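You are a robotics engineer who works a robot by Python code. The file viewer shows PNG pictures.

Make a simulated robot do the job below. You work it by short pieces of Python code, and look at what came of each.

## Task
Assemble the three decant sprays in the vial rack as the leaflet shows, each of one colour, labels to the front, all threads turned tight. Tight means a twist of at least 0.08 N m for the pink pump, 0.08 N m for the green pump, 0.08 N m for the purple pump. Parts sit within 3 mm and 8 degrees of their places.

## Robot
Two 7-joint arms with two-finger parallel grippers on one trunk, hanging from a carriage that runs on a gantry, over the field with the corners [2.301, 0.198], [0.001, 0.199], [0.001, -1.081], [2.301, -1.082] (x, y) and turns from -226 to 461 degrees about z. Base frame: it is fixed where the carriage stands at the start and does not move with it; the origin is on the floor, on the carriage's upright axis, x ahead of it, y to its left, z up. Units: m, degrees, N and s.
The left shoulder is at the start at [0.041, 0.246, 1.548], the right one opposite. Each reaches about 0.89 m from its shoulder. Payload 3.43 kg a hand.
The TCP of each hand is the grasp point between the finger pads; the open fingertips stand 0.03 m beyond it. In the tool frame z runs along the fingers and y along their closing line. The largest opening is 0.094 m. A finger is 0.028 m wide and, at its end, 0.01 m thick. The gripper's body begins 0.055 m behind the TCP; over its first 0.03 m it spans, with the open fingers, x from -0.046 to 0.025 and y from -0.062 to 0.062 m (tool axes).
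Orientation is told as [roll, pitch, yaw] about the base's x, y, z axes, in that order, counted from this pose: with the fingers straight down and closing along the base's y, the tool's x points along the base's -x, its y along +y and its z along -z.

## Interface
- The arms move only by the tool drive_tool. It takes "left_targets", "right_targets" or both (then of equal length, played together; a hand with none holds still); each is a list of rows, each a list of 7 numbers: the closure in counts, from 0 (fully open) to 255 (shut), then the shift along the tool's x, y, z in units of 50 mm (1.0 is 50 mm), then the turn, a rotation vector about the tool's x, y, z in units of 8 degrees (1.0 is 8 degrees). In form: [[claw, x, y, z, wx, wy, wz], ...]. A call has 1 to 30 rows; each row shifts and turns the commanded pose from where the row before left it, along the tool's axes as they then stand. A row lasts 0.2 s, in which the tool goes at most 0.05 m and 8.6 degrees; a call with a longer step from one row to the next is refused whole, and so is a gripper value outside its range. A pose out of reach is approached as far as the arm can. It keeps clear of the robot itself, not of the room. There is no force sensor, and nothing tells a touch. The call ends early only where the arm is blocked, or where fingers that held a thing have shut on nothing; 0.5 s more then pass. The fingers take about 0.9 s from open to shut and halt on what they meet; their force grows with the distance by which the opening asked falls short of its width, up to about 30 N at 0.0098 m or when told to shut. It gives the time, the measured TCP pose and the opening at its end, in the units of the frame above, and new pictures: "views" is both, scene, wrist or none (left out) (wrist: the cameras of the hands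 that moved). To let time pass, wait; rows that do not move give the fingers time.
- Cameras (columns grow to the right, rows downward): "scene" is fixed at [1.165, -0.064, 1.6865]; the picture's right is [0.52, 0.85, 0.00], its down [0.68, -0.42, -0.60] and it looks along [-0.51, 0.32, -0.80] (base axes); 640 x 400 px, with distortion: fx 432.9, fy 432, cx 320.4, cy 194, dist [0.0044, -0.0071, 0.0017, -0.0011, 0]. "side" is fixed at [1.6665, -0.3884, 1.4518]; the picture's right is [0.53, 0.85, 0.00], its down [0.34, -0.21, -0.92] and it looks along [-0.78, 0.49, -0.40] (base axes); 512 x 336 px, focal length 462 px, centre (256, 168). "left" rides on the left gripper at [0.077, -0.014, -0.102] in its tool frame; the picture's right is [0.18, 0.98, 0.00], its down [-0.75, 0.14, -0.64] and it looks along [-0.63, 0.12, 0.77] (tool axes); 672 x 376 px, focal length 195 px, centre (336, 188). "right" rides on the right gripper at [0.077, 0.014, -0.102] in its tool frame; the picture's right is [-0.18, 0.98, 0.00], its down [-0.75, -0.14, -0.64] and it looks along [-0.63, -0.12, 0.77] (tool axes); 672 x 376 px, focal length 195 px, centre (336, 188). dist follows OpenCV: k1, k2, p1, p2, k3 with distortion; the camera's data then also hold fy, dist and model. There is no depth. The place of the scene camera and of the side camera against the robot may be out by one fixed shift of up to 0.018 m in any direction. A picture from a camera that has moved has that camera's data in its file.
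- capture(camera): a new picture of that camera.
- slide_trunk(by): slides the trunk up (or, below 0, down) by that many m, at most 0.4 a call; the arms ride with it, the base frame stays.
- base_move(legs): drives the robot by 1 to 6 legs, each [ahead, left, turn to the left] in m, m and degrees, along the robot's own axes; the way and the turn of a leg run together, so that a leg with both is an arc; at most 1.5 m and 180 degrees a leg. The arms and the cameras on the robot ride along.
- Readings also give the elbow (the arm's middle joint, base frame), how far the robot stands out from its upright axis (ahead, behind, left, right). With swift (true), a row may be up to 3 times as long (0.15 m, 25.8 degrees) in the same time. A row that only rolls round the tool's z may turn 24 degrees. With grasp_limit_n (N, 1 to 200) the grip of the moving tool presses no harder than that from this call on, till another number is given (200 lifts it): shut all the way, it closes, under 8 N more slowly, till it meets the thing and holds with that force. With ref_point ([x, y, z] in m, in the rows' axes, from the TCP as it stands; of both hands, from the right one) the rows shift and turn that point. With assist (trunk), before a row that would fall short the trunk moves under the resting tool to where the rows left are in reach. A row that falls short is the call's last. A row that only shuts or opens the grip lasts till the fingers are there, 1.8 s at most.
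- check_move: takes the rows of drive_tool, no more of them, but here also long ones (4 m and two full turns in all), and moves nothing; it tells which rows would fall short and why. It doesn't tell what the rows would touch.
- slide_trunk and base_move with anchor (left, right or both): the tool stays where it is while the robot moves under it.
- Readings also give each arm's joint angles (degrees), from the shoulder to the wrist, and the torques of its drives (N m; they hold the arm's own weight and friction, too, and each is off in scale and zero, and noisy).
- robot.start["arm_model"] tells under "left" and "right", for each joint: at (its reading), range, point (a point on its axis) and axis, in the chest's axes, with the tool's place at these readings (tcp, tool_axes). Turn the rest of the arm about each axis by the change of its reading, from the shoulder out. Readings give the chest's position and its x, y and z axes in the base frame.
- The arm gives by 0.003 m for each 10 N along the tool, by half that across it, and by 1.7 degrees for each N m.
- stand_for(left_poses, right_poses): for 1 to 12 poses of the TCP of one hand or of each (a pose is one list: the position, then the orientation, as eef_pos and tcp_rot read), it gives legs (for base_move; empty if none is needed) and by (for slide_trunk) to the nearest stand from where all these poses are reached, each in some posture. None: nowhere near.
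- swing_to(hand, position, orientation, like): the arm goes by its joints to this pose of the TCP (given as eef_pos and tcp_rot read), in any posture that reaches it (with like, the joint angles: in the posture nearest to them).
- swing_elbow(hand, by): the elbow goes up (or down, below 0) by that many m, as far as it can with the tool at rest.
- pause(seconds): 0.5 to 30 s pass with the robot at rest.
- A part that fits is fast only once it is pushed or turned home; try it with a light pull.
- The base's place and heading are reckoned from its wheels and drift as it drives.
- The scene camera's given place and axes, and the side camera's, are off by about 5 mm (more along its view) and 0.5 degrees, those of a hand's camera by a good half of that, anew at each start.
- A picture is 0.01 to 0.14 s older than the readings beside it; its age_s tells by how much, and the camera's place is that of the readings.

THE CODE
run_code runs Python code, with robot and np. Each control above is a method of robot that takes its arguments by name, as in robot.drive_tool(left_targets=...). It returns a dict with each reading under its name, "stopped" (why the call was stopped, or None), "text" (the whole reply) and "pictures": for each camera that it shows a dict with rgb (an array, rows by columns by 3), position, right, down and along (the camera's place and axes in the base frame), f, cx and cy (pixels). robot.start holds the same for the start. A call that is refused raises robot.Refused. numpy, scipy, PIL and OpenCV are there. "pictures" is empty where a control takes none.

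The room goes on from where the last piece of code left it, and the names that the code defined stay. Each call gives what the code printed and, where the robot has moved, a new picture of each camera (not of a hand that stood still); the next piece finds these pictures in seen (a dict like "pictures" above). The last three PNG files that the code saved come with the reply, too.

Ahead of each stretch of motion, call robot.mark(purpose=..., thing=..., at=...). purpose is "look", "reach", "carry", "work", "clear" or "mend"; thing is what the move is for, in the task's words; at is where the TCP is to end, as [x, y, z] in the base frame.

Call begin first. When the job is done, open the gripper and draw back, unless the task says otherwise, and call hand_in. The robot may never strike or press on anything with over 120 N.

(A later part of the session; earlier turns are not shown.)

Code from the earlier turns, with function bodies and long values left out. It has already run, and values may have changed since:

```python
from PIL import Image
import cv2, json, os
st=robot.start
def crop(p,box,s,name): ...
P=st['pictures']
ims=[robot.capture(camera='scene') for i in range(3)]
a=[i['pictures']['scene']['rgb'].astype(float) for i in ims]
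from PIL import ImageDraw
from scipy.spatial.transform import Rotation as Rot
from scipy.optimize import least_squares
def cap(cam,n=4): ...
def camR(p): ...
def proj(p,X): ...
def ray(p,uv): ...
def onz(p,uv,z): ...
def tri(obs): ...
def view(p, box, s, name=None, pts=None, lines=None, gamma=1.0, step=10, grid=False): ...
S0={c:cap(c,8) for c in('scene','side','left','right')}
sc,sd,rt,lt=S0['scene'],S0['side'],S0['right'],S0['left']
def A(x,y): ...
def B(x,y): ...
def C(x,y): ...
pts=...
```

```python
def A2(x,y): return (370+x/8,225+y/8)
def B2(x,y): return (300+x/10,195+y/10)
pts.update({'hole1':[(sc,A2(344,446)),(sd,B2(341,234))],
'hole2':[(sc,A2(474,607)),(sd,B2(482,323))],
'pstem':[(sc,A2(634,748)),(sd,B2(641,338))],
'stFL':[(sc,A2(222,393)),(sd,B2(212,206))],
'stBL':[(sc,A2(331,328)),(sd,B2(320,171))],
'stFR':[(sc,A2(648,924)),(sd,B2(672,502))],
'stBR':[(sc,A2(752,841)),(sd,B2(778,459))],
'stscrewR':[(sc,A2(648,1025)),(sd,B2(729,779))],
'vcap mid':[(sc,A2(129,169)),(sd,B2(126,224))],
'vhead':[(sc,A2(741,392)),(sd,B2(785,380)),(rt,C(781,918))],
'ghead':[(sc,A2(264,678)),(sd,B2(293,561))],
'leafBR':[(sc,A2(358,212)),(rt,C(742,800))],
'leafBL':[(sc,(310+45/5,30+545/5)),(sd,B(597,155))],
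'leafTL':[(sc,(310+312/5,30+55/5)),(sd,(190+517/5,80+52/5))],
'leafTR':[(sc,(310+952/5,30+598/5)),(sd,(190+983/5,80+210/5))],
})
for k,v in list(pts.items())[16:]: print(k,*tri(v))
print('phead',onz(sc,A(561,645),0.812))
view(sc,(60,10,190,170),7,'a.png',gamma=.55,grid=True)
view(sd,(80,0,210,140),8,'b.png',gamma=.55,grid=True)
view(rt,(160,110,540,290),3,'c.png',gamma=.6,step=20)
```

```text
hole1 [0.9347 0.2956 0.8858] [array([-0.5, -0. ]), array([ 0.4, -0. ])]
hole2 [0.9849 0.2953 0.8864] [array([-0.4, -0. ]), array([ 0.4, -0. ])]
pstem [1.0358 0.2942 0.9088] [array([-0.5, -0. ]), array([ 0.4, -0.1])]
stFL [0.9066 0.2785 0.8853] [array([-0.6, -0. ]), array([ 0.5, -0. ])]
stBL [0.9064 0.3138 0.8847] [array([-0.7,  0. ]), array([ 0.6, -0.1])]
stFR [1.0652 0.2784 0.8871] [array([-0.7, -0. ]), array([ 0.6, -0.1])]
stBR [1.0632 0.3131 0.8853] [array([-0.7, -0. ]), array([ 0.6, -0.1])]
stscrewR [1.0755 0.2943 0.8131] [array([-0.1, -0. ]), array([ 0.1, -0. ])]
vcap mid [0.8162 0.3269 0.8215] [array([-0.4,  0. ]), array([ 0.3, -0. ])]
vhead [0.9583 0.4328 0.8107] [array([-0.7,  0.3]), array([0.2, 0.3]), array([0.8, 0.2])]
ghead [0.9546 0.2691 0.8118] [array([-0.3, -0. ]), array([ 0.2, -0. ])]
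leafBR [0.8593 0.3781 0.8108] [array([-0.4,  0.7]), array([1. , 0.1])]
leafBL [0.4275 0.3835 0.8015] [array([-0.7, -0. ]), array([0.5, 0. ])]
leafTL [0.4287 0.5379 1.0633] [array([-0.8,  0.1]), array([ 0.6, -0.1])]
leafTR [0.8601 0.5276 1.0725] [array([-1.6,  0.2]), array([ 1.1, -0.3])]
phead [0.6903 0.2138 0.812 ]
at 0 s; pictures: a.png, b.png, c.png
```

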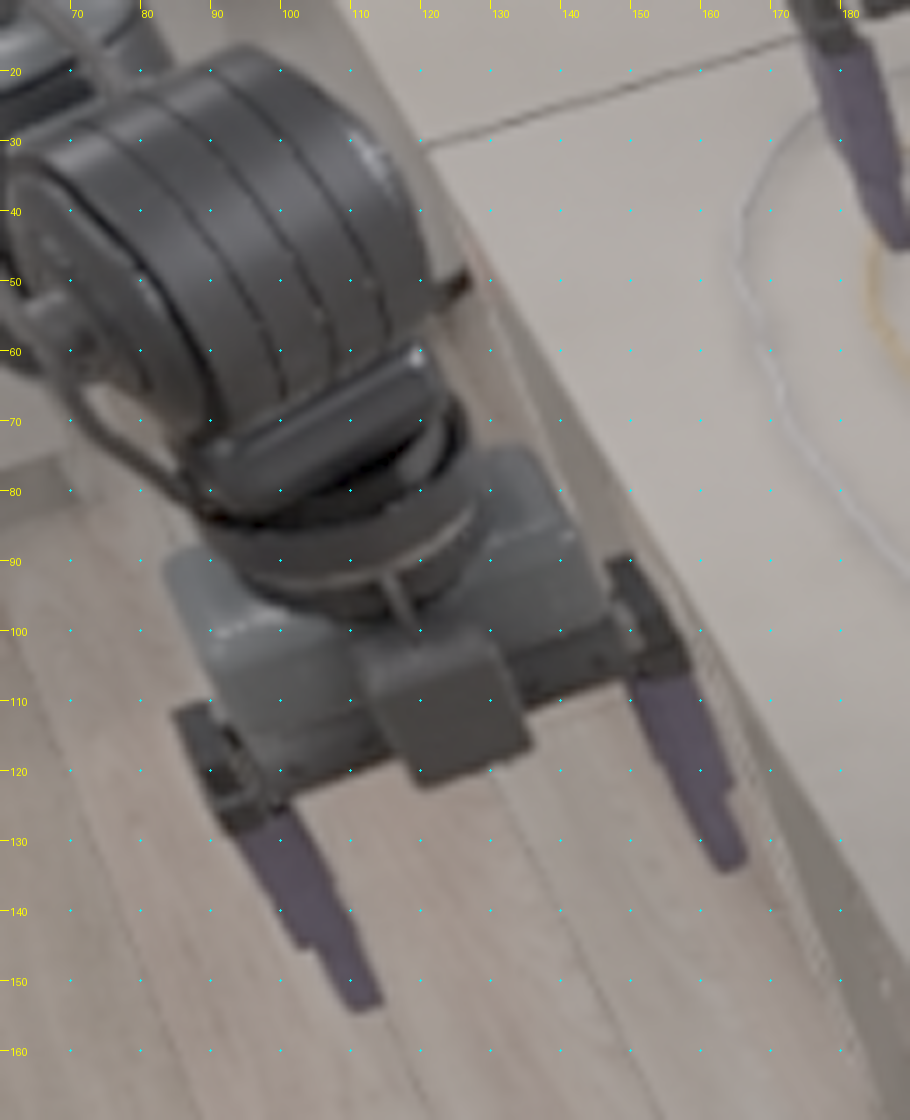

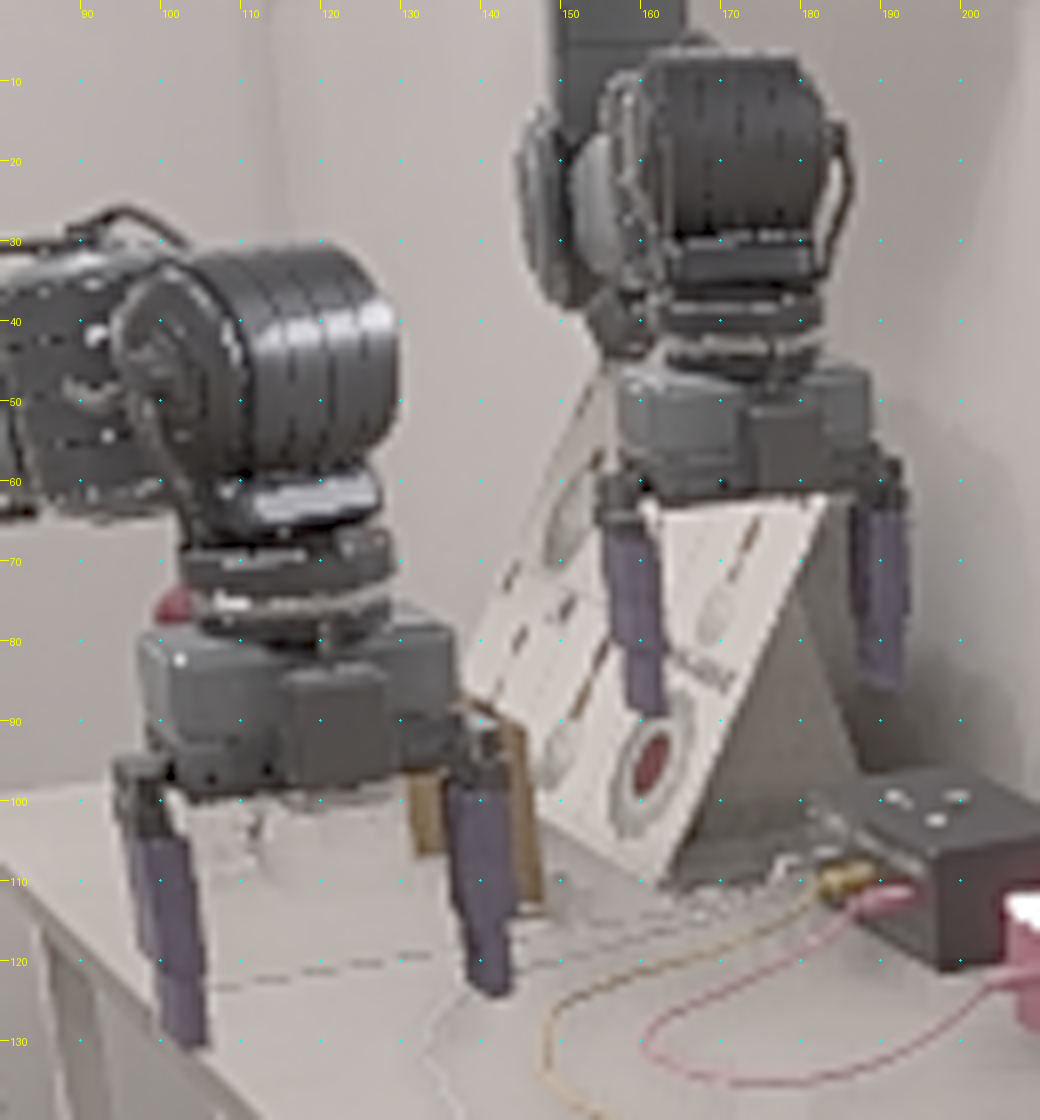

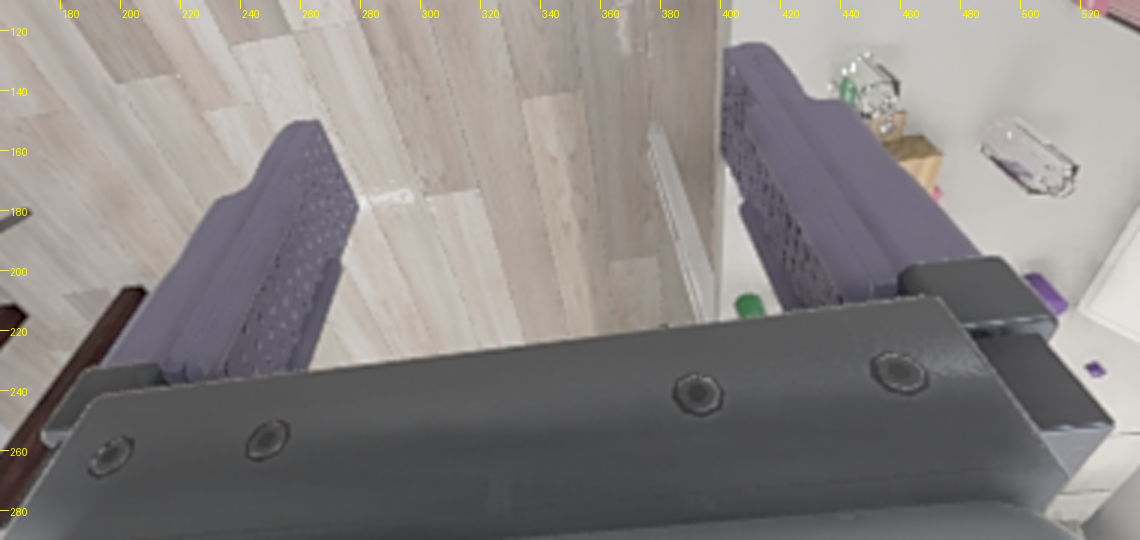

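```python
R0=np.diag([-1.,1,-1])
def rpy2R(r): return Rot.from_euler('xyz',r,degrees=True).as_matrix()@R0
def R2rpy(R): return Rot.from_matrix(R@R0).as_euler('xyz',degrees=True)
def pose(r,h): return np.array(r[h+'_eef_pos'],float),rpy2R(r[h+'_tcp_rot'])
def fingerlines(p,pos,R,w):
    L=[]
    for s in(1,-1):
        y=s*w/2
        L.append([(.014,y,-.03),(.014,y,.03),(-.014,y,.03),(-.014,y,-.03)])
        L.append([(.014,y,.03),(.014,y+s*.01,.03),(-.014,y+s*.01,.03),(-.014,y,.03)])
    return [proj(p,np.array(l)@R.T+pos) for l in L]
pr,Rr=pose(st,'right');pl,Rl=pose(st,'left')
I1=view(rt,(230,110,450,220),5,gamma=.6,lines=fingerlines(rt,pr,Rr,.094))
I2=view(lt,(220,110,440,220),5,gamma=.6,lines=fingerlines(lt,pl,Rl,.094))
def stack(Is,name,h=False):
    if h:
        W=sum(i.width for i in Is);H=max(i.height for i in Is)
    else:
        W=max(i.width for i in Is);H=sum(i.height for i in Is)
    O=Image.new('RGB',(W,H));o=0
    for i in Is:
        O.paste(i,(o,0) if h else (0,o)); o+=i.width if h else i.height
    if name: O.save(name)
    return O
stack([I1,I2],'a.png')
stack([view(sc,(90,0,240,170),4,gamma=.6,lines=fingerlines(sc,pr,Rr,.094)+fingerlines(sc,pl,Rl,.094)),view(sd,(85,50,205,140),6,gamma=.6,lines=fingerlines(sd,pr,Rr,.094)+fingerlines(sd,pl,Rl,.094))],'b.png',True)
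for h,p,(po,R) in(('right',rt,(pr,Rr)),('left',lt,(pl,Rl))):
    print(h,R.T@(p['position']-po),camR(p)@R)
print(open('pics/001_right.json').read())
print(st['text'])
```

```text
right [ 0.079   0.0133 -0.1014] [[-0.1833  0.9831 -0.0001]
 [-0.7539 -0.1406 -0.6417]
 [-0.6309 -0.1176  0.7669]]
left [ 0.0777 -0.013  -0.1029] [[ 0.1823  0.9832 -0.0005]
 [-0.7543  0.1395 -0.6416]
 [-0.6308  0.1174  0.767 ]]
{"position": [0.3825, -0.0401, 1.1719], "right": [0.1833, 0.983, 0.0001], "down": [0.7539, -0.1406, 0.6417], "along": [0.6308, -0.1176, -0.7669], "f": 194.7, "cx": 336.0, "cy": 188.0, "age_s": 0.1}
time: 0.0
left_eef_pos: [0.2553, 0.1946, 1.106]
left_tcp_rot: [0.0, 0.0, 0.1]
left_gripper_width: 0.0936
left_joint angles: [-28.2, 7.0, -12.3, 133.6, 0.9, -104.6, 13.3]
left_joint torques: [0.87, -0.21, 0.16, 9.09, -0.08, -0.08, 0.02]
left_elbow: [-0.0904, 0.2788, 1.236]
right_eef_pos: [0.4615, -0.0534, 1.0705]
right_tcp_rot: [0.0, 0.0, 0.0]
right_gripper_width: 0.0941
right_joint angles: [11.4, -4.3, -26.5, 88.7, 6.9, -100.9, 20.0]
right_joint torques: [14.15, -4.87, 0.95, 7.76, 0.08, -0.09, 0.16]
right_elbow: [0.1356, -0.2053, 1.2237]
trunk travel left (down, up): [-0.781, 0.0]
robot x, y, heading: [0.001, -0.0025, -0.1]
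stands out: [0.509, 0.163, 0.341, 0.308]
chest position: [0.001, 0.001, 1.5483]
chest axes: [[1.0, 0.0, 0.0], [0.0, 1.0, 0.0], [0.0, 0.0, 1.0]]
at 0 s; pictures: a.png, b.png
```

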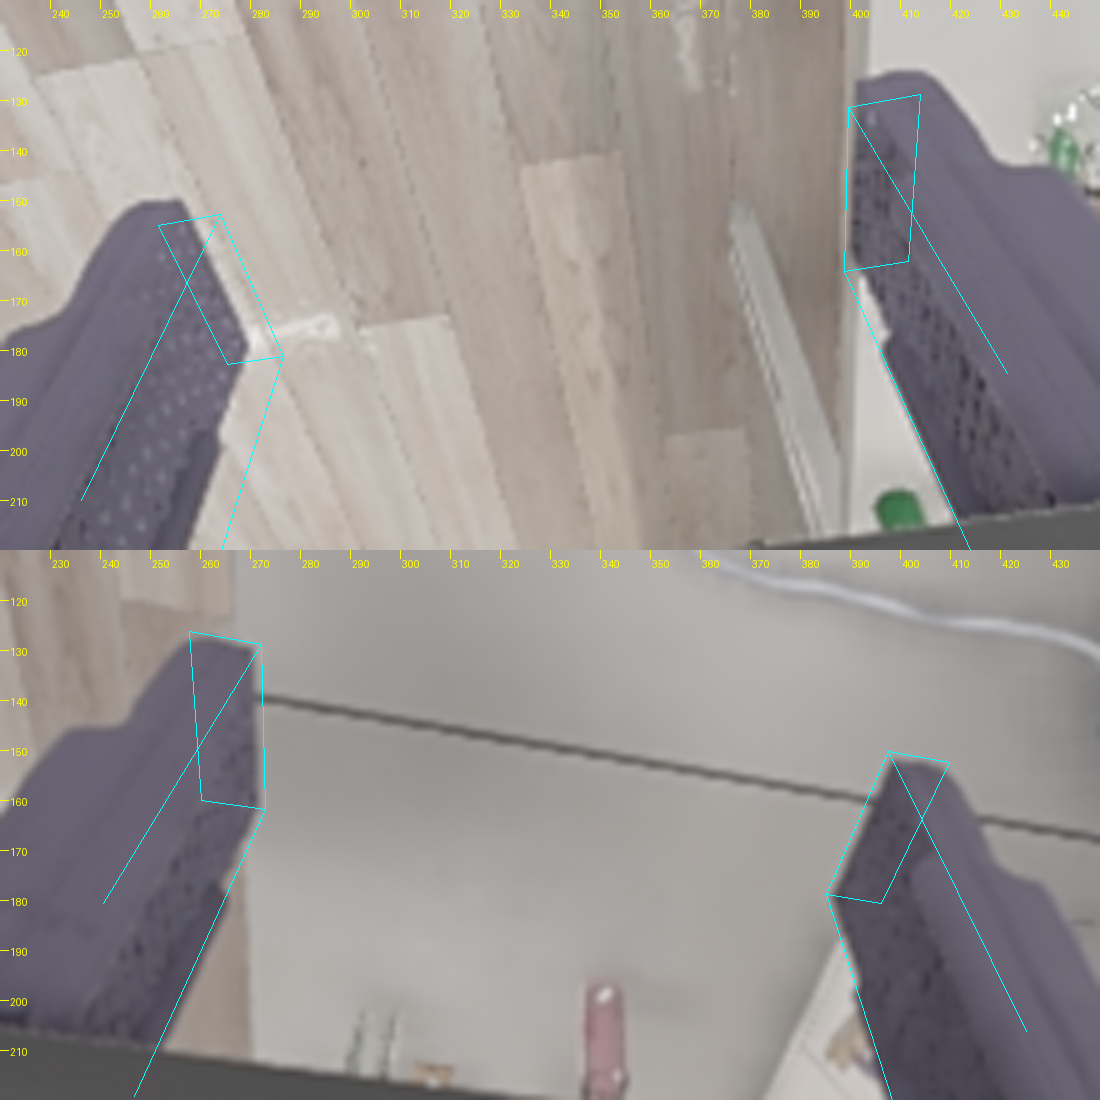

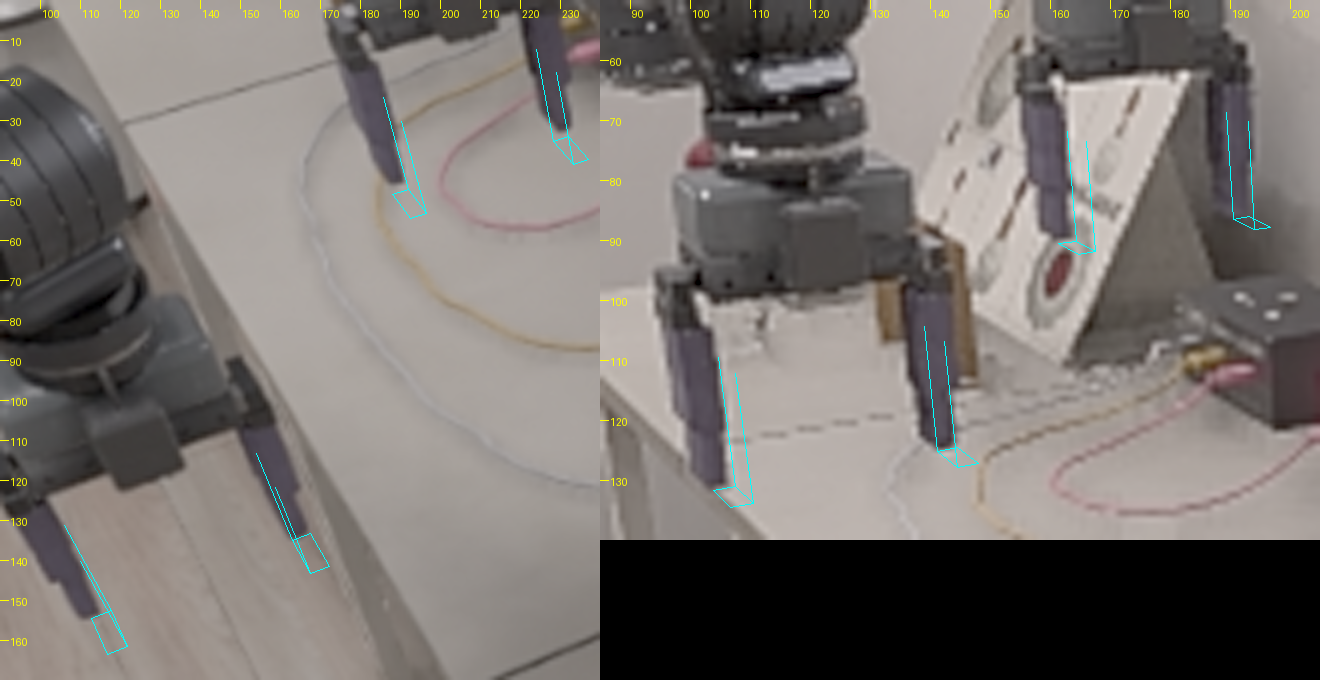

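```python
AM=st['arm_model']
def fk(h,q,full=False):
    m=AM[h];R=np.eye(3);t=np.zeros(3);pts_=[]
    for i in range(7):
        a=np.array(m['axis'][i]);a=a/np.linalg.norm(a);p=np.array(m['point'][i])
        pts_.append(R@p+t)
        Ri=Rot.from_rotvec(a*np.radians(q[i]-m['at'][i])).as_matrix()
        t=t+R@(p-Ri@p);R=R@Ri
    T=np.array(m['tool_axes']).T
    if full: return R@np.array(m['tcp'])+t,R@T,np.array(pts_)
    return R@np.array(m['tcp'])+t,R@T
def Rz(a): return Rot.from_euler('z',a,degrees=True).as_matrix()
def Rax(ax,a): ax=np.array(ax,float); return Rot.from_rotvec(ax/np.linalg.norm(ax)*np.radians(a)).as_matrix()
def ik(h,p,R,chest,head,q0=None):
    m=AM[h];rg=np.array(m['range']);C_=Rz(head)
    pc=C_.T@(np.array(p)-chest);Rc=C_.T@R
    mid=rg.mean(1);half=(rg[:,1]-rg[:,0])/2
    if q0 is None:q0=np.array(m['at'])
    def f(q):
        a,b=fk(h,q)
        return np.r_[(a-pc)*1000,np.degrees(Rot.from_matrix(b.T@Rc).as_rotvec())*3,((q-mid)/half)**3*1.0]
    s=least_squares(f,np.clip(q0,rg[:,0]+1,rg[:,1]-1),bounds=(rg[:,0],rg[:,1]),max_nfev=60)
    return s.x,np.linalg.norm(s.fun[:6]),np.min(np.minimum(s.x-rg[:,0],rg[:,1]-s.x))
def down(yaw,tilt=0): # tilt>0: hand leans to the camera's side (fingers point away from it)
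    return rpy2R([0,-tilt,yaw])
print(down(90,45))
tests={'right':[('gpick',(0.81,0.21,0.84),down(109,40)),('vpick20',(0.785,0.17,0.87),down(120,-20)),('vpick0',(0.785,0.17,0.87),down(120,0)),
 ('vrel',(0.93,0.27,0.92),down(100,50)),('grel_y90',(0.98,0.31,0.92),down(90,-50)),('grel_y0',(0.95,0.29,0.92),down(0,-50)),('grel_y180',(0.91,0.29,0.92),down(180,-50)),('grel_y220',(0.91,0.29,0.92),down(220,-50)),
 ('ppump',(1.03,0.29,1.0),down(90)),('vhead',(0.95,0.43,0.845),down(90)),('s1hi',(0.66,0.17,1.01),down(120)),('s1',(0.66,0.17,0.92),down(120)),('gcap',(0.79,0.08,0.85),down(90))],
 'left':[('pv',(0.53,0.25,0.89),down(90)),('gv',(0.575,0.12,0.87),down(90)),('s3',(0.815,0.17,0.95),down(90)),('phead',(0.68,0.21,0.845),down(90)),('pcap',(0.645,0.095,0.85),down(90)),('vpick20',(0.785,0.17,0.87),down(120,-20))]}
for base in[(0.75,-0.2,1.50),(0.75,-0.12,1.548),(0.75,-0.25,1.45)]:
    print(base)
    for h in tests:
        for n,p,R in tests[h]:
            q,e,mg=ik(h,p,R,np.array(base),90);print('  ',h,n,np.round(q),round(e,1),round(mg))
print(robot.stand_for(right_poses=[[0.95,0.43,0.845,0,0,90],[0.66,0.17,1.0,0,0,90]],left_poses=[[0.53,0.25,0.89,0,0,90],[0.815,0.17,0.95,0,0,90]])['text'])
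```

```text
[[-0.     -1.      0.    ]
 [-0.7071  0.      0.7071]
 [-0.7071  0.     -0.7071]]
(0.75, -0.2, 1.5)
   right gpick [  4.  17. -56.  75.  15. -30.  30.] 0.0 40
   right vpick20 [ 18.  -8. -25.  51. -42. -91.  38.] 0.0 15
   right vpick0 [  9.   4. -37.  73. -37. -75.  42.] 0.0 27
   right vrel [ -6.  23. -33.  89.  11. -27.  24.] 0.0 46
   right grel_y90 [ 48.  -1.   0.  10.   0. -98.   1.] 43.6 8
   right grel_y0 [ 37. -12.  56.  44.  50. -93.   4.] 0.0 11
   right grel_y180 [ 36.  -2. -62.  37. -11. -98. -33.] 0.0 17
   right grel_y220 [ 41.  15. -88.  66. -34. -87. -23.] 0.0 28
   right ppump [ 11.   3.  -4.  86.  28. -98. -24.] 0.0 17
   right vhead [ 45.  -3.  -3.  10.   0. -48.   4.] 38.8 8
   right s1hi [ 11.  -9. -49.  84.  17. -99.   3.] 0.0 14
   right s1 [ 19.  -8. -45.  63. -45. -79.  59.] 0.0 15
   right gcap [ -5.   8. -42.  85. -12. -75.  54.] 0.0 31
   left pv [  7.   5.  -4.  74. -31. -80.  35.] 0.0 28
   left gv [ -8.  13. -17.  90. -41. -75.  59.] 0.0 36
   left s3 [  8.  -7. -40.  79. -16. -90.  57.] 0.0 16
   left phead [ 16.   6. -37.  62. -38. -67.  70.] 0.0 29
   left pcap [ -4.  15. -34.  87. -33. -72.  68.] 0.0 38
   left vpick20 [ 19. -11. -19.  46. -52. -75. 101.] 0.0 12
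(0.75, -0.12, 1.548)
   right gpick [  1.  18. -68.  69.  25. -24.  35.] 0.0 41
   right vpick20 [ 11.  -4. -35.  54. -44. -83.  47.] 0.0 19
   right vpick0 [  0.   8. -45.  76. -17. -70.  31.] 0.0 31
   right vrel [-10.  28. -45.  87.  22. -19.  29.] 0.0 51
   right grel_y90 [ 41.  -1.   0.  10.   0. -96.   1.] 22.9 8
   right grel_y0 [ 31. -14.  61.  46.  62. -91. -15.] 0.0 9
   right grel_y180 [ 28.   1. -64.  44. -20. -99. -18.] 0.0 16
   right grel_y220 [ 36.  14. -96.  67. -34. -88. -13.] 0.0 27
   right ppump [ -2.   1.  -2.  94.  31. -92. -29.] 0.0 23
   right vhead [ 39.  -3.  -4.  10.   0. -46.   5.] 17.7 8
   right s1hi [  3.  -3. -55.  89.   6. -93.  18.] 0.0 20
   right s1 [ 15.  -3. -58.  67. -40. -73.  67.] 0.0 20
   right gcap [ -7.  13. -53.  81.  -5. -66.  59.] 0.0 36
   left pv [ -3.  11. -11.  78. -34. -71.  44.] 0.0 34
   left gv [-17.  19. -27.  91. -21. -66.  51.] 0.0 42
   left s3 [  5.  -1. -49.  80. -31. -83.  80.] 0.0 22
   left phead [  5.   8. -41.  67. -22. -64.  60.] 0.0 31
   left pcap [-13.  17. -42.  86.  -9. -65.  52.] 0.0 40
   left vpick20 [  7.  -9. -25.  55. -40. -72.  93.] 0.0 14
(0.75, -0.25, 1.45)
   right gpick [  6.  17. -50.  80.   8. -37.  29.] 0.0 40
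   right vpick20 [  19.  -10.  -28.   59.    2. -100.   -2.] 0.0 13
   right vpick0 [ 12.  -1. -27.  73. -43. -83.  39.] 0.0 22
   right vrel [  1.  25. -34.  92.   6. -35.  29.] 0.0 48
   right grel_y90 [  54.   -1.    0.   10.    0. -101.    1.] 53.1 8
   right grel_y0 [ 47.  -8.  56.  33.  62. -90.  -3.] 0.0 15
   right grel_y180 [  42.   -4.  -60.   35.   -8. -100.  -40.] 0.0 15
   right grel_y220 [ 43.  15. -80.  67. -34. -88. -31.] 0.0 27
   right ppump [  20.    4.   -4.   82.   23. -103.  -20.] 0.0 12
   right vhead [ 50.  -3.  -3.  10.   0. -51.   4.] 46.5 8
   right s1hi [  18.  -12.  -47.   82.   23. -104.   -5.] 0.0 11
   right s1 [ 19. -13. -35.  66. -36. -88.  43.] 0.0 10
   right gcap [ -1.   5. -33.  87. -33. -83.  66.] 0.0 28
   left pv [ 16.   4.  -0.  70. -46. -85.  45.] 0.0 27
   left gv [ -6.   3.  -6.  94. -37. -86.  43.] 0.0 26
   left s3 [ 14. -11. -40.  79.  10. -96.  32.] 0.0 12
   left phead [ 18.   1. -26.  63. -39. -76.  62.] 0.0 24
   left pcap [ -4.   7. -22.  90. -38. -82.  60.] 0.0 30
   left vpick20 [ 26. -14. -11.  43. -58. -82. 104.] 0.0 9
legs: [[0.675, 0.15, 0.0], [0.0, 0.0, 30.0]]
by: -0.1
at 0 s; pictures: scene, side
```

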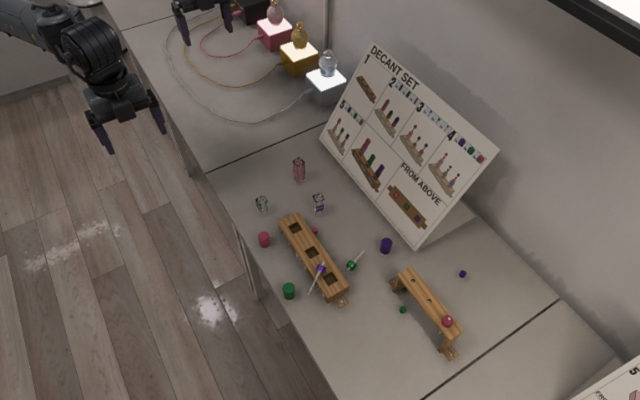

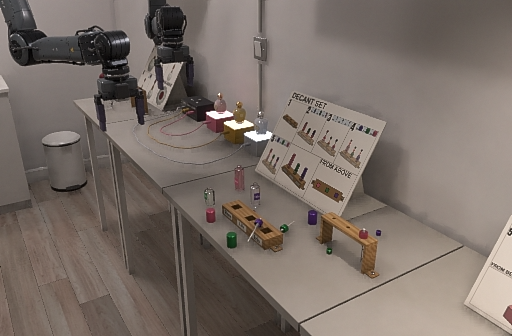

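```python
tests={'right':[('gpick',(0.81,0.21,0.84),down(109,40)),('vpick20',(0.785,0.17,0.87),down(120,-20)),
 ('vrel',(0.98,0.27,0.92),down(90,50)),('grel_y180',(0.91,0.29,0.92),down(180,-50)),('grel_y180hi',(0.91,0.29,0.98),down(180,-50)),('grel_y0',(0.95,0.29,0.98),down(0,-50)),
 ('ppump',(1.03,0.29,1.0),down(120)),('vhead',(0.95,0.43,0.845),down(90)),('s1hi',(0.66,0.17,1.01),down(120)),('s1',(0.66,0.17,0.92),down(120)),('gcap',(0.79,0.08,0.85),down(90)),('pcap',(0.645,0.095,0.85),down(90))],
 'left':[('pv',(0.53,0.25,0.89),down(90)),('gv',(0.575,0.12,0.87),down(90)),('s2',(0.74,0.17,0.89),down(90)),('s3',(0.815,0.17,0.95),down(0))]}
def segdist(a,b,c,d):
    t=np.linspace(0,1,40)[:,None];X=a+(b-a)*t;Y=c+(d-c)*t
    return np.min(np.linalg.norm(X[:,None]-Y[None],axis=2))
for base,hd in[((0.62,0.0,1.5),50),((0.64,-0.03,1.5),65),((0.6,-0.08,1.5),85),((0.62,-0.05,1.548),80)]:
    print(base,hd)
    for h in tests:
        for n,p,R in tests[h]:
            q,e,mg=ik(h,p,R,np.array(base),hd);J=fk(h,q,True)[2]@Rz(hd).T+base
            los=min(segdist(J[i],J[j],sc['position'],np.array(p)-[0,0,.03]) for i,j in((1,3),(3,4)))
            print('  ',h,n,np.round(q),round(e,1),round(mg),'los',round(los,2),'elbow',np.round(J[3],2))
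```

```text
(0.62, 0.0, 1.5) 50
   right gpick [ -9.  20. -45.  84. -14. -23.   1.] 0.0 43 los 0.12 elbow [ 0.89 -0.21  1.17]
   right vpick20 [  2.   4. -59.  79.   3. -96. -15.] 0.0 19 los 0.1 elbow [ 0.85 -0.1   1.16]
   right vrel [ -4.  24. -32.  89. -15. -19.  17.] 0.0 47 los 0.14 elbow [ 0.93 -0.2   1.18]
   right grel_y180 [ 34.   2. -90.  64. -19. -99. -31.] 0.0 16 los 0.12 elbow [0.94 0.03 1.22]
   right grel_y180hi [  35.    7.  -88.   78.  -11. -108.  -42.] 0.0 7 los 0.11 elbow [0.97 0.02 1.22]
   right grel_y0 [  22.  -22.   22.   61.   15. -115.   30.] 0.0 0 los 0.02 elbow [0.84 0.06 1.22]
   right ppump [ 12.  -2. -20.  85.  21. -98. -71.] 0.0 17 los 0.09 elbow [ 0.88 -0.04  1.18]
   right vhead [ 41. -19. -21.  10.  -0. -50. -12.] 25.1 4 los 0.1 elbow [0.89 0.13 1.28]
   right s1hi [  -1.    8.  -72.  109.    5. -101.   -3.] 0.0 14 los 0.09 elbow [ 0.85 -0.14  1.16]
   right s1 [ -2.   7. -67.  94. -18. -87.  15.] 0.0 28 los 0.07 elbow [ 0.84 -0.13  1.16]
   right gcap [-14.  23. -51.  98.  -9. -72.  23.] 0.0 43 los 0.08 elbow [ 0.88 -0.24  1.18]
   right pcap [  2.  14. -82.  88. -14. -75.  55.] 0.0 37 los 0.06 elbow [ 0.88 -0.15  1.16]
   left pv [-43.  22. -13. 114. -16. -67.  79.] 0.0 23 los 0.21 elbow [0.24 0.12 1.25]
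   left gv [-28.  29. -58. 108.  26. -67.  78.] 0.0 36 los 0.2 elbow [0.26 0.18 1.22]
   left s2 [-12.  12. -54.  98.  17. -81.  78.] 0.0 34 los 0.18 elbow [0.39 0.18 1.17]
   left s3 [ -3.   5. -55.  98.  10. -92.  -5.] 0.0 23 los 0.17 elbow [0.45 0.19 1.16]
(0.64, -0.03, 1.5) 65
   right gpick [ -8.  27. -54.  87.   3. -22.  15.] 0.0 50 los 0.11 elbow [ 0.99 -0.18  1.19]
   right vpick20 [ -1.   5. -51.  82.   9. -97. -13.] 0.0 18 los 0.09 elbow [ 0.89 -0.09  1.16]
   right vrel [-13.  30. -30.  95.  -2. -19.  23.] 0.0 49 los 0.14 elbow [ 1.01 -0.2   1.2 ]
   right grel_y180 [  30.    9.  -82.   69.  -12. -104.  -34.] 0.0 11 los 0.09 elbow [0.97 0.05 1.21]
   right grel_y180hi [  31.   14.  -80.   82.   -5. -113.  -42.] 0.0 2 los 0.08 elbow [1.   0.04 1.21]
   right grel_y0 [  18.  -23.   37.   75.    6. -115.   37.] 8.3 0 los 0.02 elbow [0.83 0.06 1.2 ]
   right ppump [   5.    3.  -12.   94.   26. -100.  -69.] 0.0 15 los 0.09 elbow [ 0.92 -0.05  1.17]
   right vhead [ 42. -12. -13.  10.  -0. -53.  -8.] 3.2 8 los 0.1 elbow [0.91 0.16 1.28]
   right s1hi [  -1.    8.  -68.  109.    9. -101.    4.] 0.0 14 los 0.07 elbow [ 0.9  -0.1   1.16]
   right s1 [ -2.   6. -61.  94. -18. -87.  24.] 0.0 28 los 0.05 elbow [ 0.89 -0.1   1.16]
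   right gcap [-19.  21. -48.  99.   1. -71.  25.] 0.0 44 los 0.08 elbow [ 0.94 -0.22  1.19]
   right pcap [  2.  12. -78.  86. -15. -75.  68.] 0.0 35 los 0.04 elbow [ 0.92 -0.1   1.16]
   left pv [-31.  16. -10. 109. -30. -73.  71.] 0.0 35 los 0.21 elbow [0.29 0.02 1.2 ]
   left gv [-27.  28. -49. 108.  12. -69.  69.] 0.0 36 los 0.2 elbow [0.25 0.06 1.22]
   left s2 [ -7.  10. -53.  94.   0. -82.  79.] 0.0 33 los 0.18 elbow [0.39 0.1  1.16]
   left s3 [ -1.   1. -57.  93.   5. -92. -13.] 0.0 23 los 0.16 elbow [0.46 0.11 1.16]
(0.6, -0.08, 1.5) 85
   right gpick [-17.  32. -41.  90.   8. -19.  24.] 0.0 49 los 0.11 elbow [ 1.01 -0.14  1.21]
   right vpick20 [ -8.   9. -32.  88.  19. -97. -22.] 0.0 18 los 0.1 elbow [ 0.88 -0.09  1.16]
   right vrel [-28.  33. -12.  97.   1. -15.  31.] 0.0 38 los 0.13 elbow [ 1.02 -0.18  1.23]
   right grel_y180 [  21.   26.  -65.   78.   -4. -104.  -38.] 0.0 11 los 0.09 elbow [0.98 0.05 1.21]
   right grel_y180hi [  21.   30.  -62.   90.   -2. -113.  -43.] 0.0 2 los 0.08 elbow [1.01 0.05 1.22]
   right grel_y0 [  23.  -16.   62.   80.   -0. -115.   37.] 22.0 0 los 0.02 elbow [0.8  0.09 1.2 ]
   right ppump [   0.    5.   13.   98.   27. -100.  -75.] 0.0 15 los 0.1 elbow [ 0.89 -0.03  1.16]
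   right vhead [ 31.  10.  -7.  32. -25. -60.  18.] 0.0 30 los 0.07 elbow [0.92 0.13 1.23]
   right s1hi [  -7.   15.  -51.  116.   19. -101.   -1.] 0.0 14 los 0.07 elbow [ 0.91 -0.09  1.17]
   right s1 [-10.  10. -39. 101. -27. -86.  31.] 0.0 29 los 0.05 elbow [ 0.89 -0.1   1.16]
   right gcap [-31.  17. -24. 103.  -3. -68.  27.] 0.0 35 los 0.07 elbow [ 0.92 -0.21  1.21]
   right pcap [-10.  16. -56.  93.  -2. -74.  54.] 0.0 39 los 0.06 elbow [ 0.92 -0.11  1.17]
   left pv [ -4.   9. -26.  90. -41. -80.  72.] 0.0 32 los 0.2 elbow [ 0.32 -0.01  1.16]
   left gv [ -9.  18. -52.  97. -15. -77.  74.] 0.0 38 los 0.2 elbow [ 0.27 -0.05  1.17]
   left s2 [  8.  -5. -58.  72. -23. -80.  86.] 0.0 18 los 0.18 elbow [0.42 0.04 1.17]
   left s3 [ 10. -16. -59.  68. -17. -87.  -7.] 0.0 7 los 0.17 elbow [0.48 0.04 1.19]
(0.62, -0.05, 1.548) 80
   right gpick [-11.  28. -51.  78.  11. -14.  24.] 0.0 51 los 0.1 elbow [ 1.   -0.12  1.24]
   right vpick20 [ -5.   7. -32.  77. -20. -88.  12.] 0.0 27 los 0.07 elbow [ 0.89 -0.06  1.21]
   right vrel [-23.  27. -17.  88.   2. -10.  24.] 0.0 43 los 0.13 elbow [ 1.   -0.17  1.26]
   right grel_y180 [ 24.  17. -70.  65. -22. -99. -19.] 0.0 16 los 0.08 elbow [0.96 0.08 1.25]
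   right grel_y180hi [  23.   24.  -71.   81.   -4. -108.  -37.] 0.0 7 los 0.07 elbow [1.   0.06 1.26]
   right grel_y0 [  18.  -11.   44.   68.   33. -115.   12.] 0.0 0 los 0.04 elbow [0.85 0.08 1.24]
   right ppump [ -1.   1.   9.  93.  27. -92. -76.] 0.0 23 los 0.1 elbow [ 0.88 -0.03  1.21]
   right vhead [ 38.  -0.  -0.  10.  -0. -47.  -9.] 5.3 8 los 0.1 elbow [0.91 0.18 1.3 ]
   right s1hi [ -7.  13. -57. 107.  17. -93.   2.] 0.0 22 los 0.07 elbow [ 0.91 -0.09  1.21]
   right s1 [ -3.  12. -53.  90. -25. -78.  38.] 0.0 35 los 0.04 elbow [ 0.92 -0.06  1.21]
   right gcap [-18.  25. -44.  92.  -8. -61.  47.] 0.0 48 los 0.06 elbow [ 0.98 -0.15  1.24]
   right pcap [ -4.  13. -68.  80.  -4. -67.  62.] 0.0 36 los 0.05 elbow [ 0.92 -0.07  1.21]
   left pv [-13.  13. -26.  90. -17. -72.  54.] 0.0 36 los 0.2 elbow [ 0.32 -0.01  1.22]
   left gv [-12.  22. -56.  92.  -6. -67.  74.] 0.0 45 los 0.2 elbow [0.28 0.   1.23]
   left s2 [  6.   0. -62.  71. -19. -73.  90.] 0.0 23 los 0.18 elbow [0.42 0.08 1.21]
   left s3 [ 11. -10. -62.  67. -32. -80.  14.] 0.0 13 los 0.18 elbow [0.48 0.1  1.23]
at 0 s; pictures: none, as the robot has not moved
```

```python
tests={'right':[('vpick20',(0.785,0.17,0.87),down(120,-20)),('vrel',(0.98,0.27,0.92),down(90,50)),('ppump',(1.03,0.29,1.0),down(90)),('s1',(0.66,0.17,0.92),down(120)),('gcap',(0.79,0.08,0.85),down(90))],
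 'left':[('pv',(0.53,0.25,0.89),down(90)),('gv',(0.575,0.12,0.87),down(90)),('gvhi',(0.575,0.12,0.97),down(0)),('pvhi',(0.53,0.25,0.99),down(0)),('s2',(0.74,0.17,0.89),down(90)),('s3',(0.815,0.17,0.95),down(0)),('s1hi',(0.66,0.17,1.01),down(90)),
 ('gpick',(0.81,0.21,0.84),down(-71,-30)),('grel',(0.905,0.29,0.91),down(10,60)),('grelhi',(0.905,0.29,0.97),down(10,60)),('vpick20',(0.785,0.17,0.87),down(120,-20)),('vrel',(0.96,0.29,0.91),down(20,50)),
 ('ppump',(1.03,0.29,1.0),down(60)),('ppump',(1.03,0.29,.92),down(60)),('vhead',(0.95,0.43,0.845),down(90)),('gcap',(0.79,0.08,0.85),down(0))]}
for base,hd in[((0.70,-0.03,1.49),55),((0.72,-0.05,1.48),65),((0.70,-0.05,1.48),50)]:
    print(base,hd)
    for h in tests:
        for n,p,R in tests[h]:
            q,e,mg=ik(h,p,R,np.array(base),hd);J=fk(h,q,True)[2]@Rz(hd).T+base
            print('  ',h,n,np.round(q),round(e,1),round(mg),'elbow',np.round(J[3],2))
```

```text
(0.7, -0.03, 1.49) 55
   right vpick20 [  3.  -3. -62.  74.   3. -98.  -6.] 0.0 17 elbow [ 0.91 -0.08  1.15]
   right vrel [ -3.  26. -47.  94.   2. -25.  21.] 0.0 49 elbow [ 1.03 -0.21  1.17]
   right ppump [  10.   -0.  -29.   90.   26. -100.  -32.] 0.0 15 elbow [ 0.96 -0.06  1.16]
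   right s1 [  1.  -3. -74.  85. -10. -88.  19.] 0.0 20 elbow [ 0.9  -0.1   1.15]
   right gcap [ -4.  19. -67.  95. -15. -75.  48.] 0.0 40 elbow [ 0.99 -0.2   1.16]
   left pv [-46.  19.   5. 115. -38. -63.  80.] 0.1 20 elbow [0.31 0.04 1.25]
   left gv [-30.  44. -54. 114.   6. -62.  94.] 0.0 30 elbow [0.28 0.18 1.26]
   left gvhi [-19.  58. -68. 133.   1. -73.  23.] 0.0 11 elbow [0.27 0.26 1.29]
   left pvhi [ -46.  -10.    3.  133.   56.  -84. -120.] 0.0 11 elbow [ 0.44 -0.07  1.24]
   left s2 [-20.  19. -45. 107.   8. -80.  75.] 0.0 35 elbow [0.39 0.12 1.18]
   left s3 [ -9.  14. -55. 109.  20. -93. -19.] 0.0 22 elbow [0.46 0.15 1.16]
   left s1hi [-20.  40. -59. 135.  39. -91.  62.] 0.0 9 elbow [0.31 0.19 1.22]
   left gpick [ 20.  11. -86.  77. -26. -90. -18.] 0.0 25 elbow [0.56 0.26 1.17]
   left grel [-10.  19. -38.  88.  -7.  -8.   7.] 0.0 42 elbow [0.43 0.17 1.16]
   left grelhi [-11.  23. -39. 101.  -7. -17.  11.] 0.0 43 elbow [0.41 0.18 1.17]
   left vpick20 [-22.  -4. -10.  95. -49. -74. 120.] 0.0 19 elbow [0.49 0.05 1.17]
   left vrel [  1.  15. -54.  85.   9. -27.  16.] 0.0 38 elbow [0.49 0.2  1.16]
   left ppump [ 19. -15. -36.  70.  -3. -94.  46.] 0.0 8 elbow [0.68 0.19 1.19]
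   left ppump [ 31. -13. -41.  46. -43. -73.  89.] 0.0 10 elbow [0.71 0.24 1.22]
   left vhead [ 34.  -7. -28.  30. -22. -61.  82.] 0.0 16 elbow [0.69 0.28 1.23]
   left gcap [  3.  17. -73.  91. -30. -74.  48.] 0.0 40 elbow [0.48 0.21 1.16]
(0.72, -0.05, 1.48) 65
   right vpick20 [   2.   -3.  -58.   76.    8. -100.   -5.] 0.0 15 elbow [ 0.93 -0.07  1.14]
   right vrel [ -9.  27. -43.  99.  10. -27.  20.] 0.0 45 elbow [ 1.07 -0.2   1.17]
   right ppump [   6.    3.  -24.   97.   26. -103.  -26.] 0.0 12 elbow [ 0.99 -0.06  1.15]
   right s1 [  1.  -4. -70.  85.  -7. -90.  22.] 0.0 19 elbow [ 0.92 -0.08  1.14]
   right gcap [ -2.  19. -67.  96. -26. -76.  68.] 0.0 39 elbow [ 1.04 -0.15  1.15]
   left pv [-36.   1.  16. 113. -40. -74.  52.] 0.0 24 elbow [ 0.43 -0.06  1.19]
   left gv [-41.  34. -31. 116.  -4. -64.  74.] 0.0 25 elbow [0.28 0.01 1.24]
   left gvhi [-44.  39. -21. 134. -44. -75.  20.] 0.1 10 elbow [0.26 0.03 1.26]
   left pvhi [ -39.    5.   -3.  131.   48.  -93. -107.] 0.0 13 elbow [ 0.41 -0.07  1.2 ]
   left s2 [-18.  18. -42. 107.  -3. -82.  73.] 0.0 33 elbow [0.41 0.05 1.16]
   left s3 [ -6.  12. -55. 108.  18. -95. -27.] 0.0 20 elbow [0.46 0.09 1.14]
   left s1hi [-21.  35. -50. 135.  36. -96.  48.] 0.0 9 elbow [0.32 0.08 1.2 ]
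   left gpick [ 24.  10. -90.  78. -28. -88. -22.] 0.0 27 elbow [0.54 0.23 1.17]
   left grel [ -3.  18. -42.  86. -16.  -9.   7.] 0.0 41 elbow [0.44 0.13 1.15]
   left grelhi [ -6.  20. -38.  98. -19. -18.  10.] 0.0 43 elbow [0.42 0.12 1.15]
   left vpick20 [-20. -10.  -7.  94. -46. -82. 105.] 0.0 13 elbow [ 0.53 -0.01  1.16]
   left vrel [  6.  13. -55.  83.  -0. -27.  16.] 0.0 36 elbow [0.49 0.16 1.15]
   left ppump [ 22. -19. -38.  64. -12. -94.  49.] 0.0 4 elbow [0.69 0.16 1.2 ]
   left ppump [ 33. -19. -43.  40. -36. -73.  76.] 0.0 4 elbow [0.71 0.21 1.23]
   left vhead [ 42. -19. -20.  10.  -0. -55.  52.] 5.3 4 elbow [0.72 0.25 1.27]
   left gcap [ -5.  16. -67.  95. -10. -78.  13.] 0.0 37 elbow [0.45 0.11 1.15]
(0.7, -0.05, 1.48) 50
   right vpick20 [  6.  -8. -64.  69.   1. -98.  -8.] 0.0 15 elbow [ 0.89 -0.09  1.15]
   right vrel [ -2.  17. -41.  91.  -6. -27.  13.] 0.0 40 elbow [ 0.98 -0.22  1.15]
   right ppump [  16.   -5.  -32.   83.   24. -100.  -31.] 0.0 15 elbow [ 0.95 -0.06  1.16]
   right s1 [  2.  -6. -75.  82.  -7. -89.  12.] 0.0 17 elbow [ 0.87 -0.12  1.15]
   right gcap [ -2.  15. -66.  93. -22. -77.  48.] 0.0 38 elbow [ 0.96 -0.21  1.15]
   left pv [-48.   9.  16. 116. -43. -64.  75.] 0.0 18 elbow [0.34 0.   1.24]
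   left gv [-42.  40. -40. 116.   7. -61.  88.] 0.0 24 elbow [0.28 0.14 1.26]
   left gvhi [-15.  63. -70. 136.  -8. -72.  39.] 0.0 8 elbow [0.29 0.3  1.3 ]
   left pvhi [ -45.  -12.    8.  135.   61.  -87. -126.] 0.0 9 elbow [ 0.45 -0.07  1.22]
   left s2 [-25.  19. -38. 111.   9. -80.  73.] 0.0 33 elbow [0.4  0.11 1.17]
   left s3 [-11.  15. -50. 112.  22. -94. -21.] 0.0 21 elbow [0.46 0.15 1.15]
   left s1hi [-26.  41. -52. 138.  43. -91.  59.] 0.0 6 elbow [0.32 0.19 1.23]
   left gpick [ 18.  16. -80.  82. -28. -91. -17.] 0.0 24 elbow [0.56 0.26 1.16]
   left grel [-13.  20. -32.  92.  -8.  -9.   8.] 0.0 43 elbow [0.43 0.17 1.16]
   left grelhi [-13.  27. -35. 104.  -5. -17.  14.] 0.0 40 elbow [0.4  0.19 1.17]
   left vpick20 [-24.  -8.  -0.  98. -54. -76. 121.] 0.0 15 elbow [0.5  0.03 1.16]
   left vrel [ -2.  17. -46.  89.   8. -28.  16.] 0.0 40 elbow [0.48 0.2  1.15]
   left ppump [ 19. -11. -34.  75.  13. -97.  33.] 0.0 12 elbow [0.68 0.19 1.18]
   left ppump [ 29.  -8. -34.  53. -47. -77.  90.] 0.0 15 elbow [0.7  0.24 1.2 ]
   left vhead [ 30.  -1. -22.  40. -25. -66.  83.] 0.0 22 elbow [0.67 0.28 1.2 ]
   left gcap [ -0.  20. -66.  96. -32. -75.  48.] 0.0 40 elbow [0.48 0.2  1.15]
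at 0 s; pictures: none, as the robot has not moved
```

```python
th=np.radians(75);V=np.array([[np.sin(th),-(1-np.cos(th))],[1-np.cos(th),np.sin(th)]])/th
al=np.linalg.solve(V,[0.70,-0.085]);print(al)
robot.mark(purpose='reach',thing='the vial rack and its parts',at=[0.871,0.347,1.07])
r=robot.base_move(legs=[[float(al[0]),float(al[1]),75]])
print(r['text'])
LOG=[st,r]
S1={c:cap(c,6) for c in('scene','side','left','right')}
SN=[(st,S0),(r,S1)]
```

```text
[ 0.5414 -0.5307]
time: 4.2
left_eef_pos: [0.577, 0.212, 1.1068]
left_tcp_rot: [0.0, 0.0, 75.4]
left_gripper_width: 0.0936
left_joint angles: [-28.2, 7.0, -12.3, 133.6, 0.9, -104.6, 13.3]
left_joint torques: [0.95, -0.19, 0.08, 9.06, -0.06, 0.03, -0.08]
left_elbow: [0.406, -0.1004, 1.2378]
right_eef_pos: [0.8691, 0.3477, 1.0707]
right_tcp_rot: [0.0, 0.0, 75.5]
right_gripper_width: 0.0941
right_joint angles: [11.4, -4.3, -26.5, 88.7, 6.9, -100.9, 19.9]
right_joint torques: [14.02, -4.84, 0.63, 7.69, 0.08, -0.09, 0.0]
right_elbow: [0.935, -0.006, 1.2212]
trunk travel left (down, up): [-0.781, 0.0]
robot x, y, heading: [0.6975, -0.0812, 75.3]
stands out: [0.509, 0.163, 0.342, 0.308]
chest position: [0.7018, -0.0828, 1.5484]
chest axes: [[0.2522, 0.9677, -0.0001], [-0.9677, 0.2522, 0.0002], [0.0002, 0.0, 1.0]]
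cut short: leg 1
at 4 s; pictures: scene, right, left, side
```

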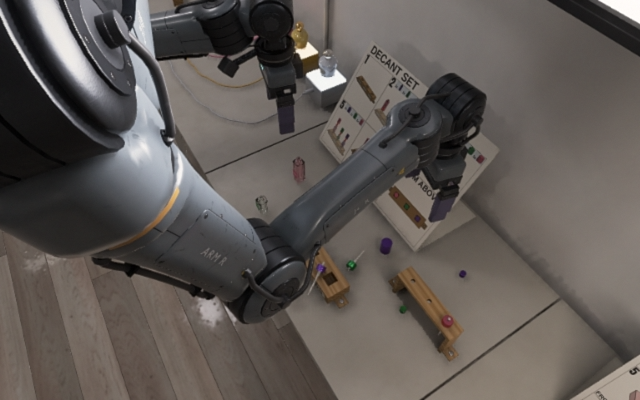

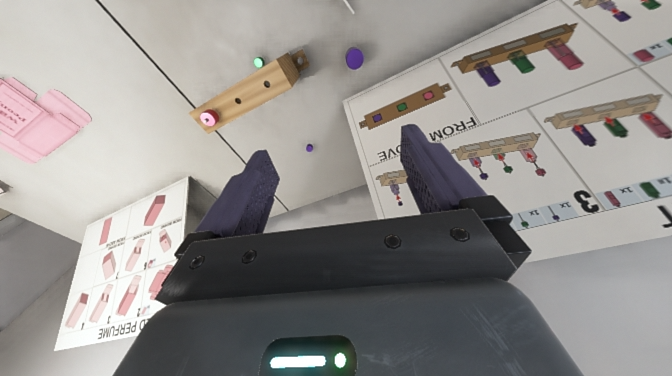

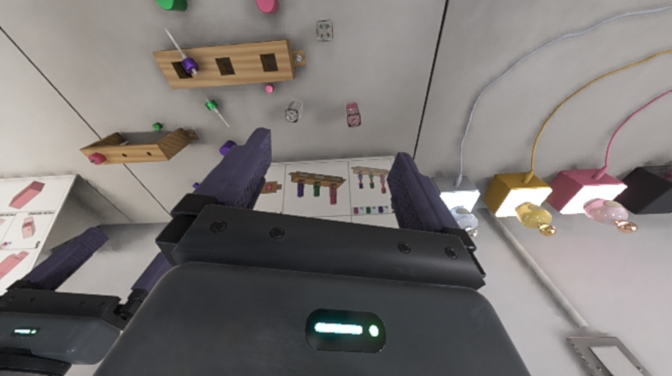

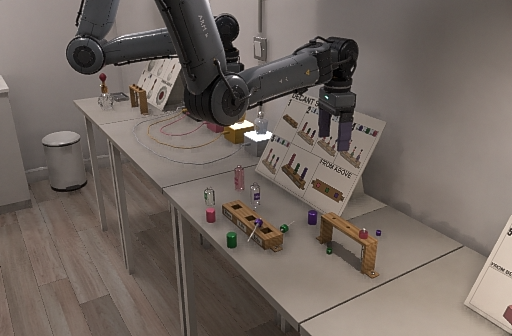

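```python
rt1,lt1=S1['right'],S1['left']
def rect(p,o,ex,ey,W,H,res):
    u,v=np.meshgrid((np.arange(int(W/res))+.5)*res,(np.arange(int(H/res))+.5)*res)
    X=np.array(o)+u.reshape(-1,1)*np.array(ex)+v.reshape(-1,1)*np.array(ey)
    uv=(proj(p,X)-.5).astype(np.float32).reshape(u.shape+(2,))
    return cv2.remap(np.asarray(p['rgb'],np.float32),uv[...,0],uv[...,1],cv2.INTER_CUBIC)
def toI(a,g=1.): return Image.fromarray((255*(np.clip(a,0,255)/255)**g).astype(np.uint8))
ey=np.array([0,-.152,-.262]);ey/=np.linalg.norm(ey)
toI(rect(rt1,(0.42,0.54,1.075),(1,0,0),ey,.46,.33,.00033)).save('a.png')
view(lt1,(140,0,380,160),6,'b.png',grid=True)
view(rt1,(180,0,380,165),7,'c.png',grid=True)
```

```text
at 4 s; pictures: a.png, b.png, c.png
```

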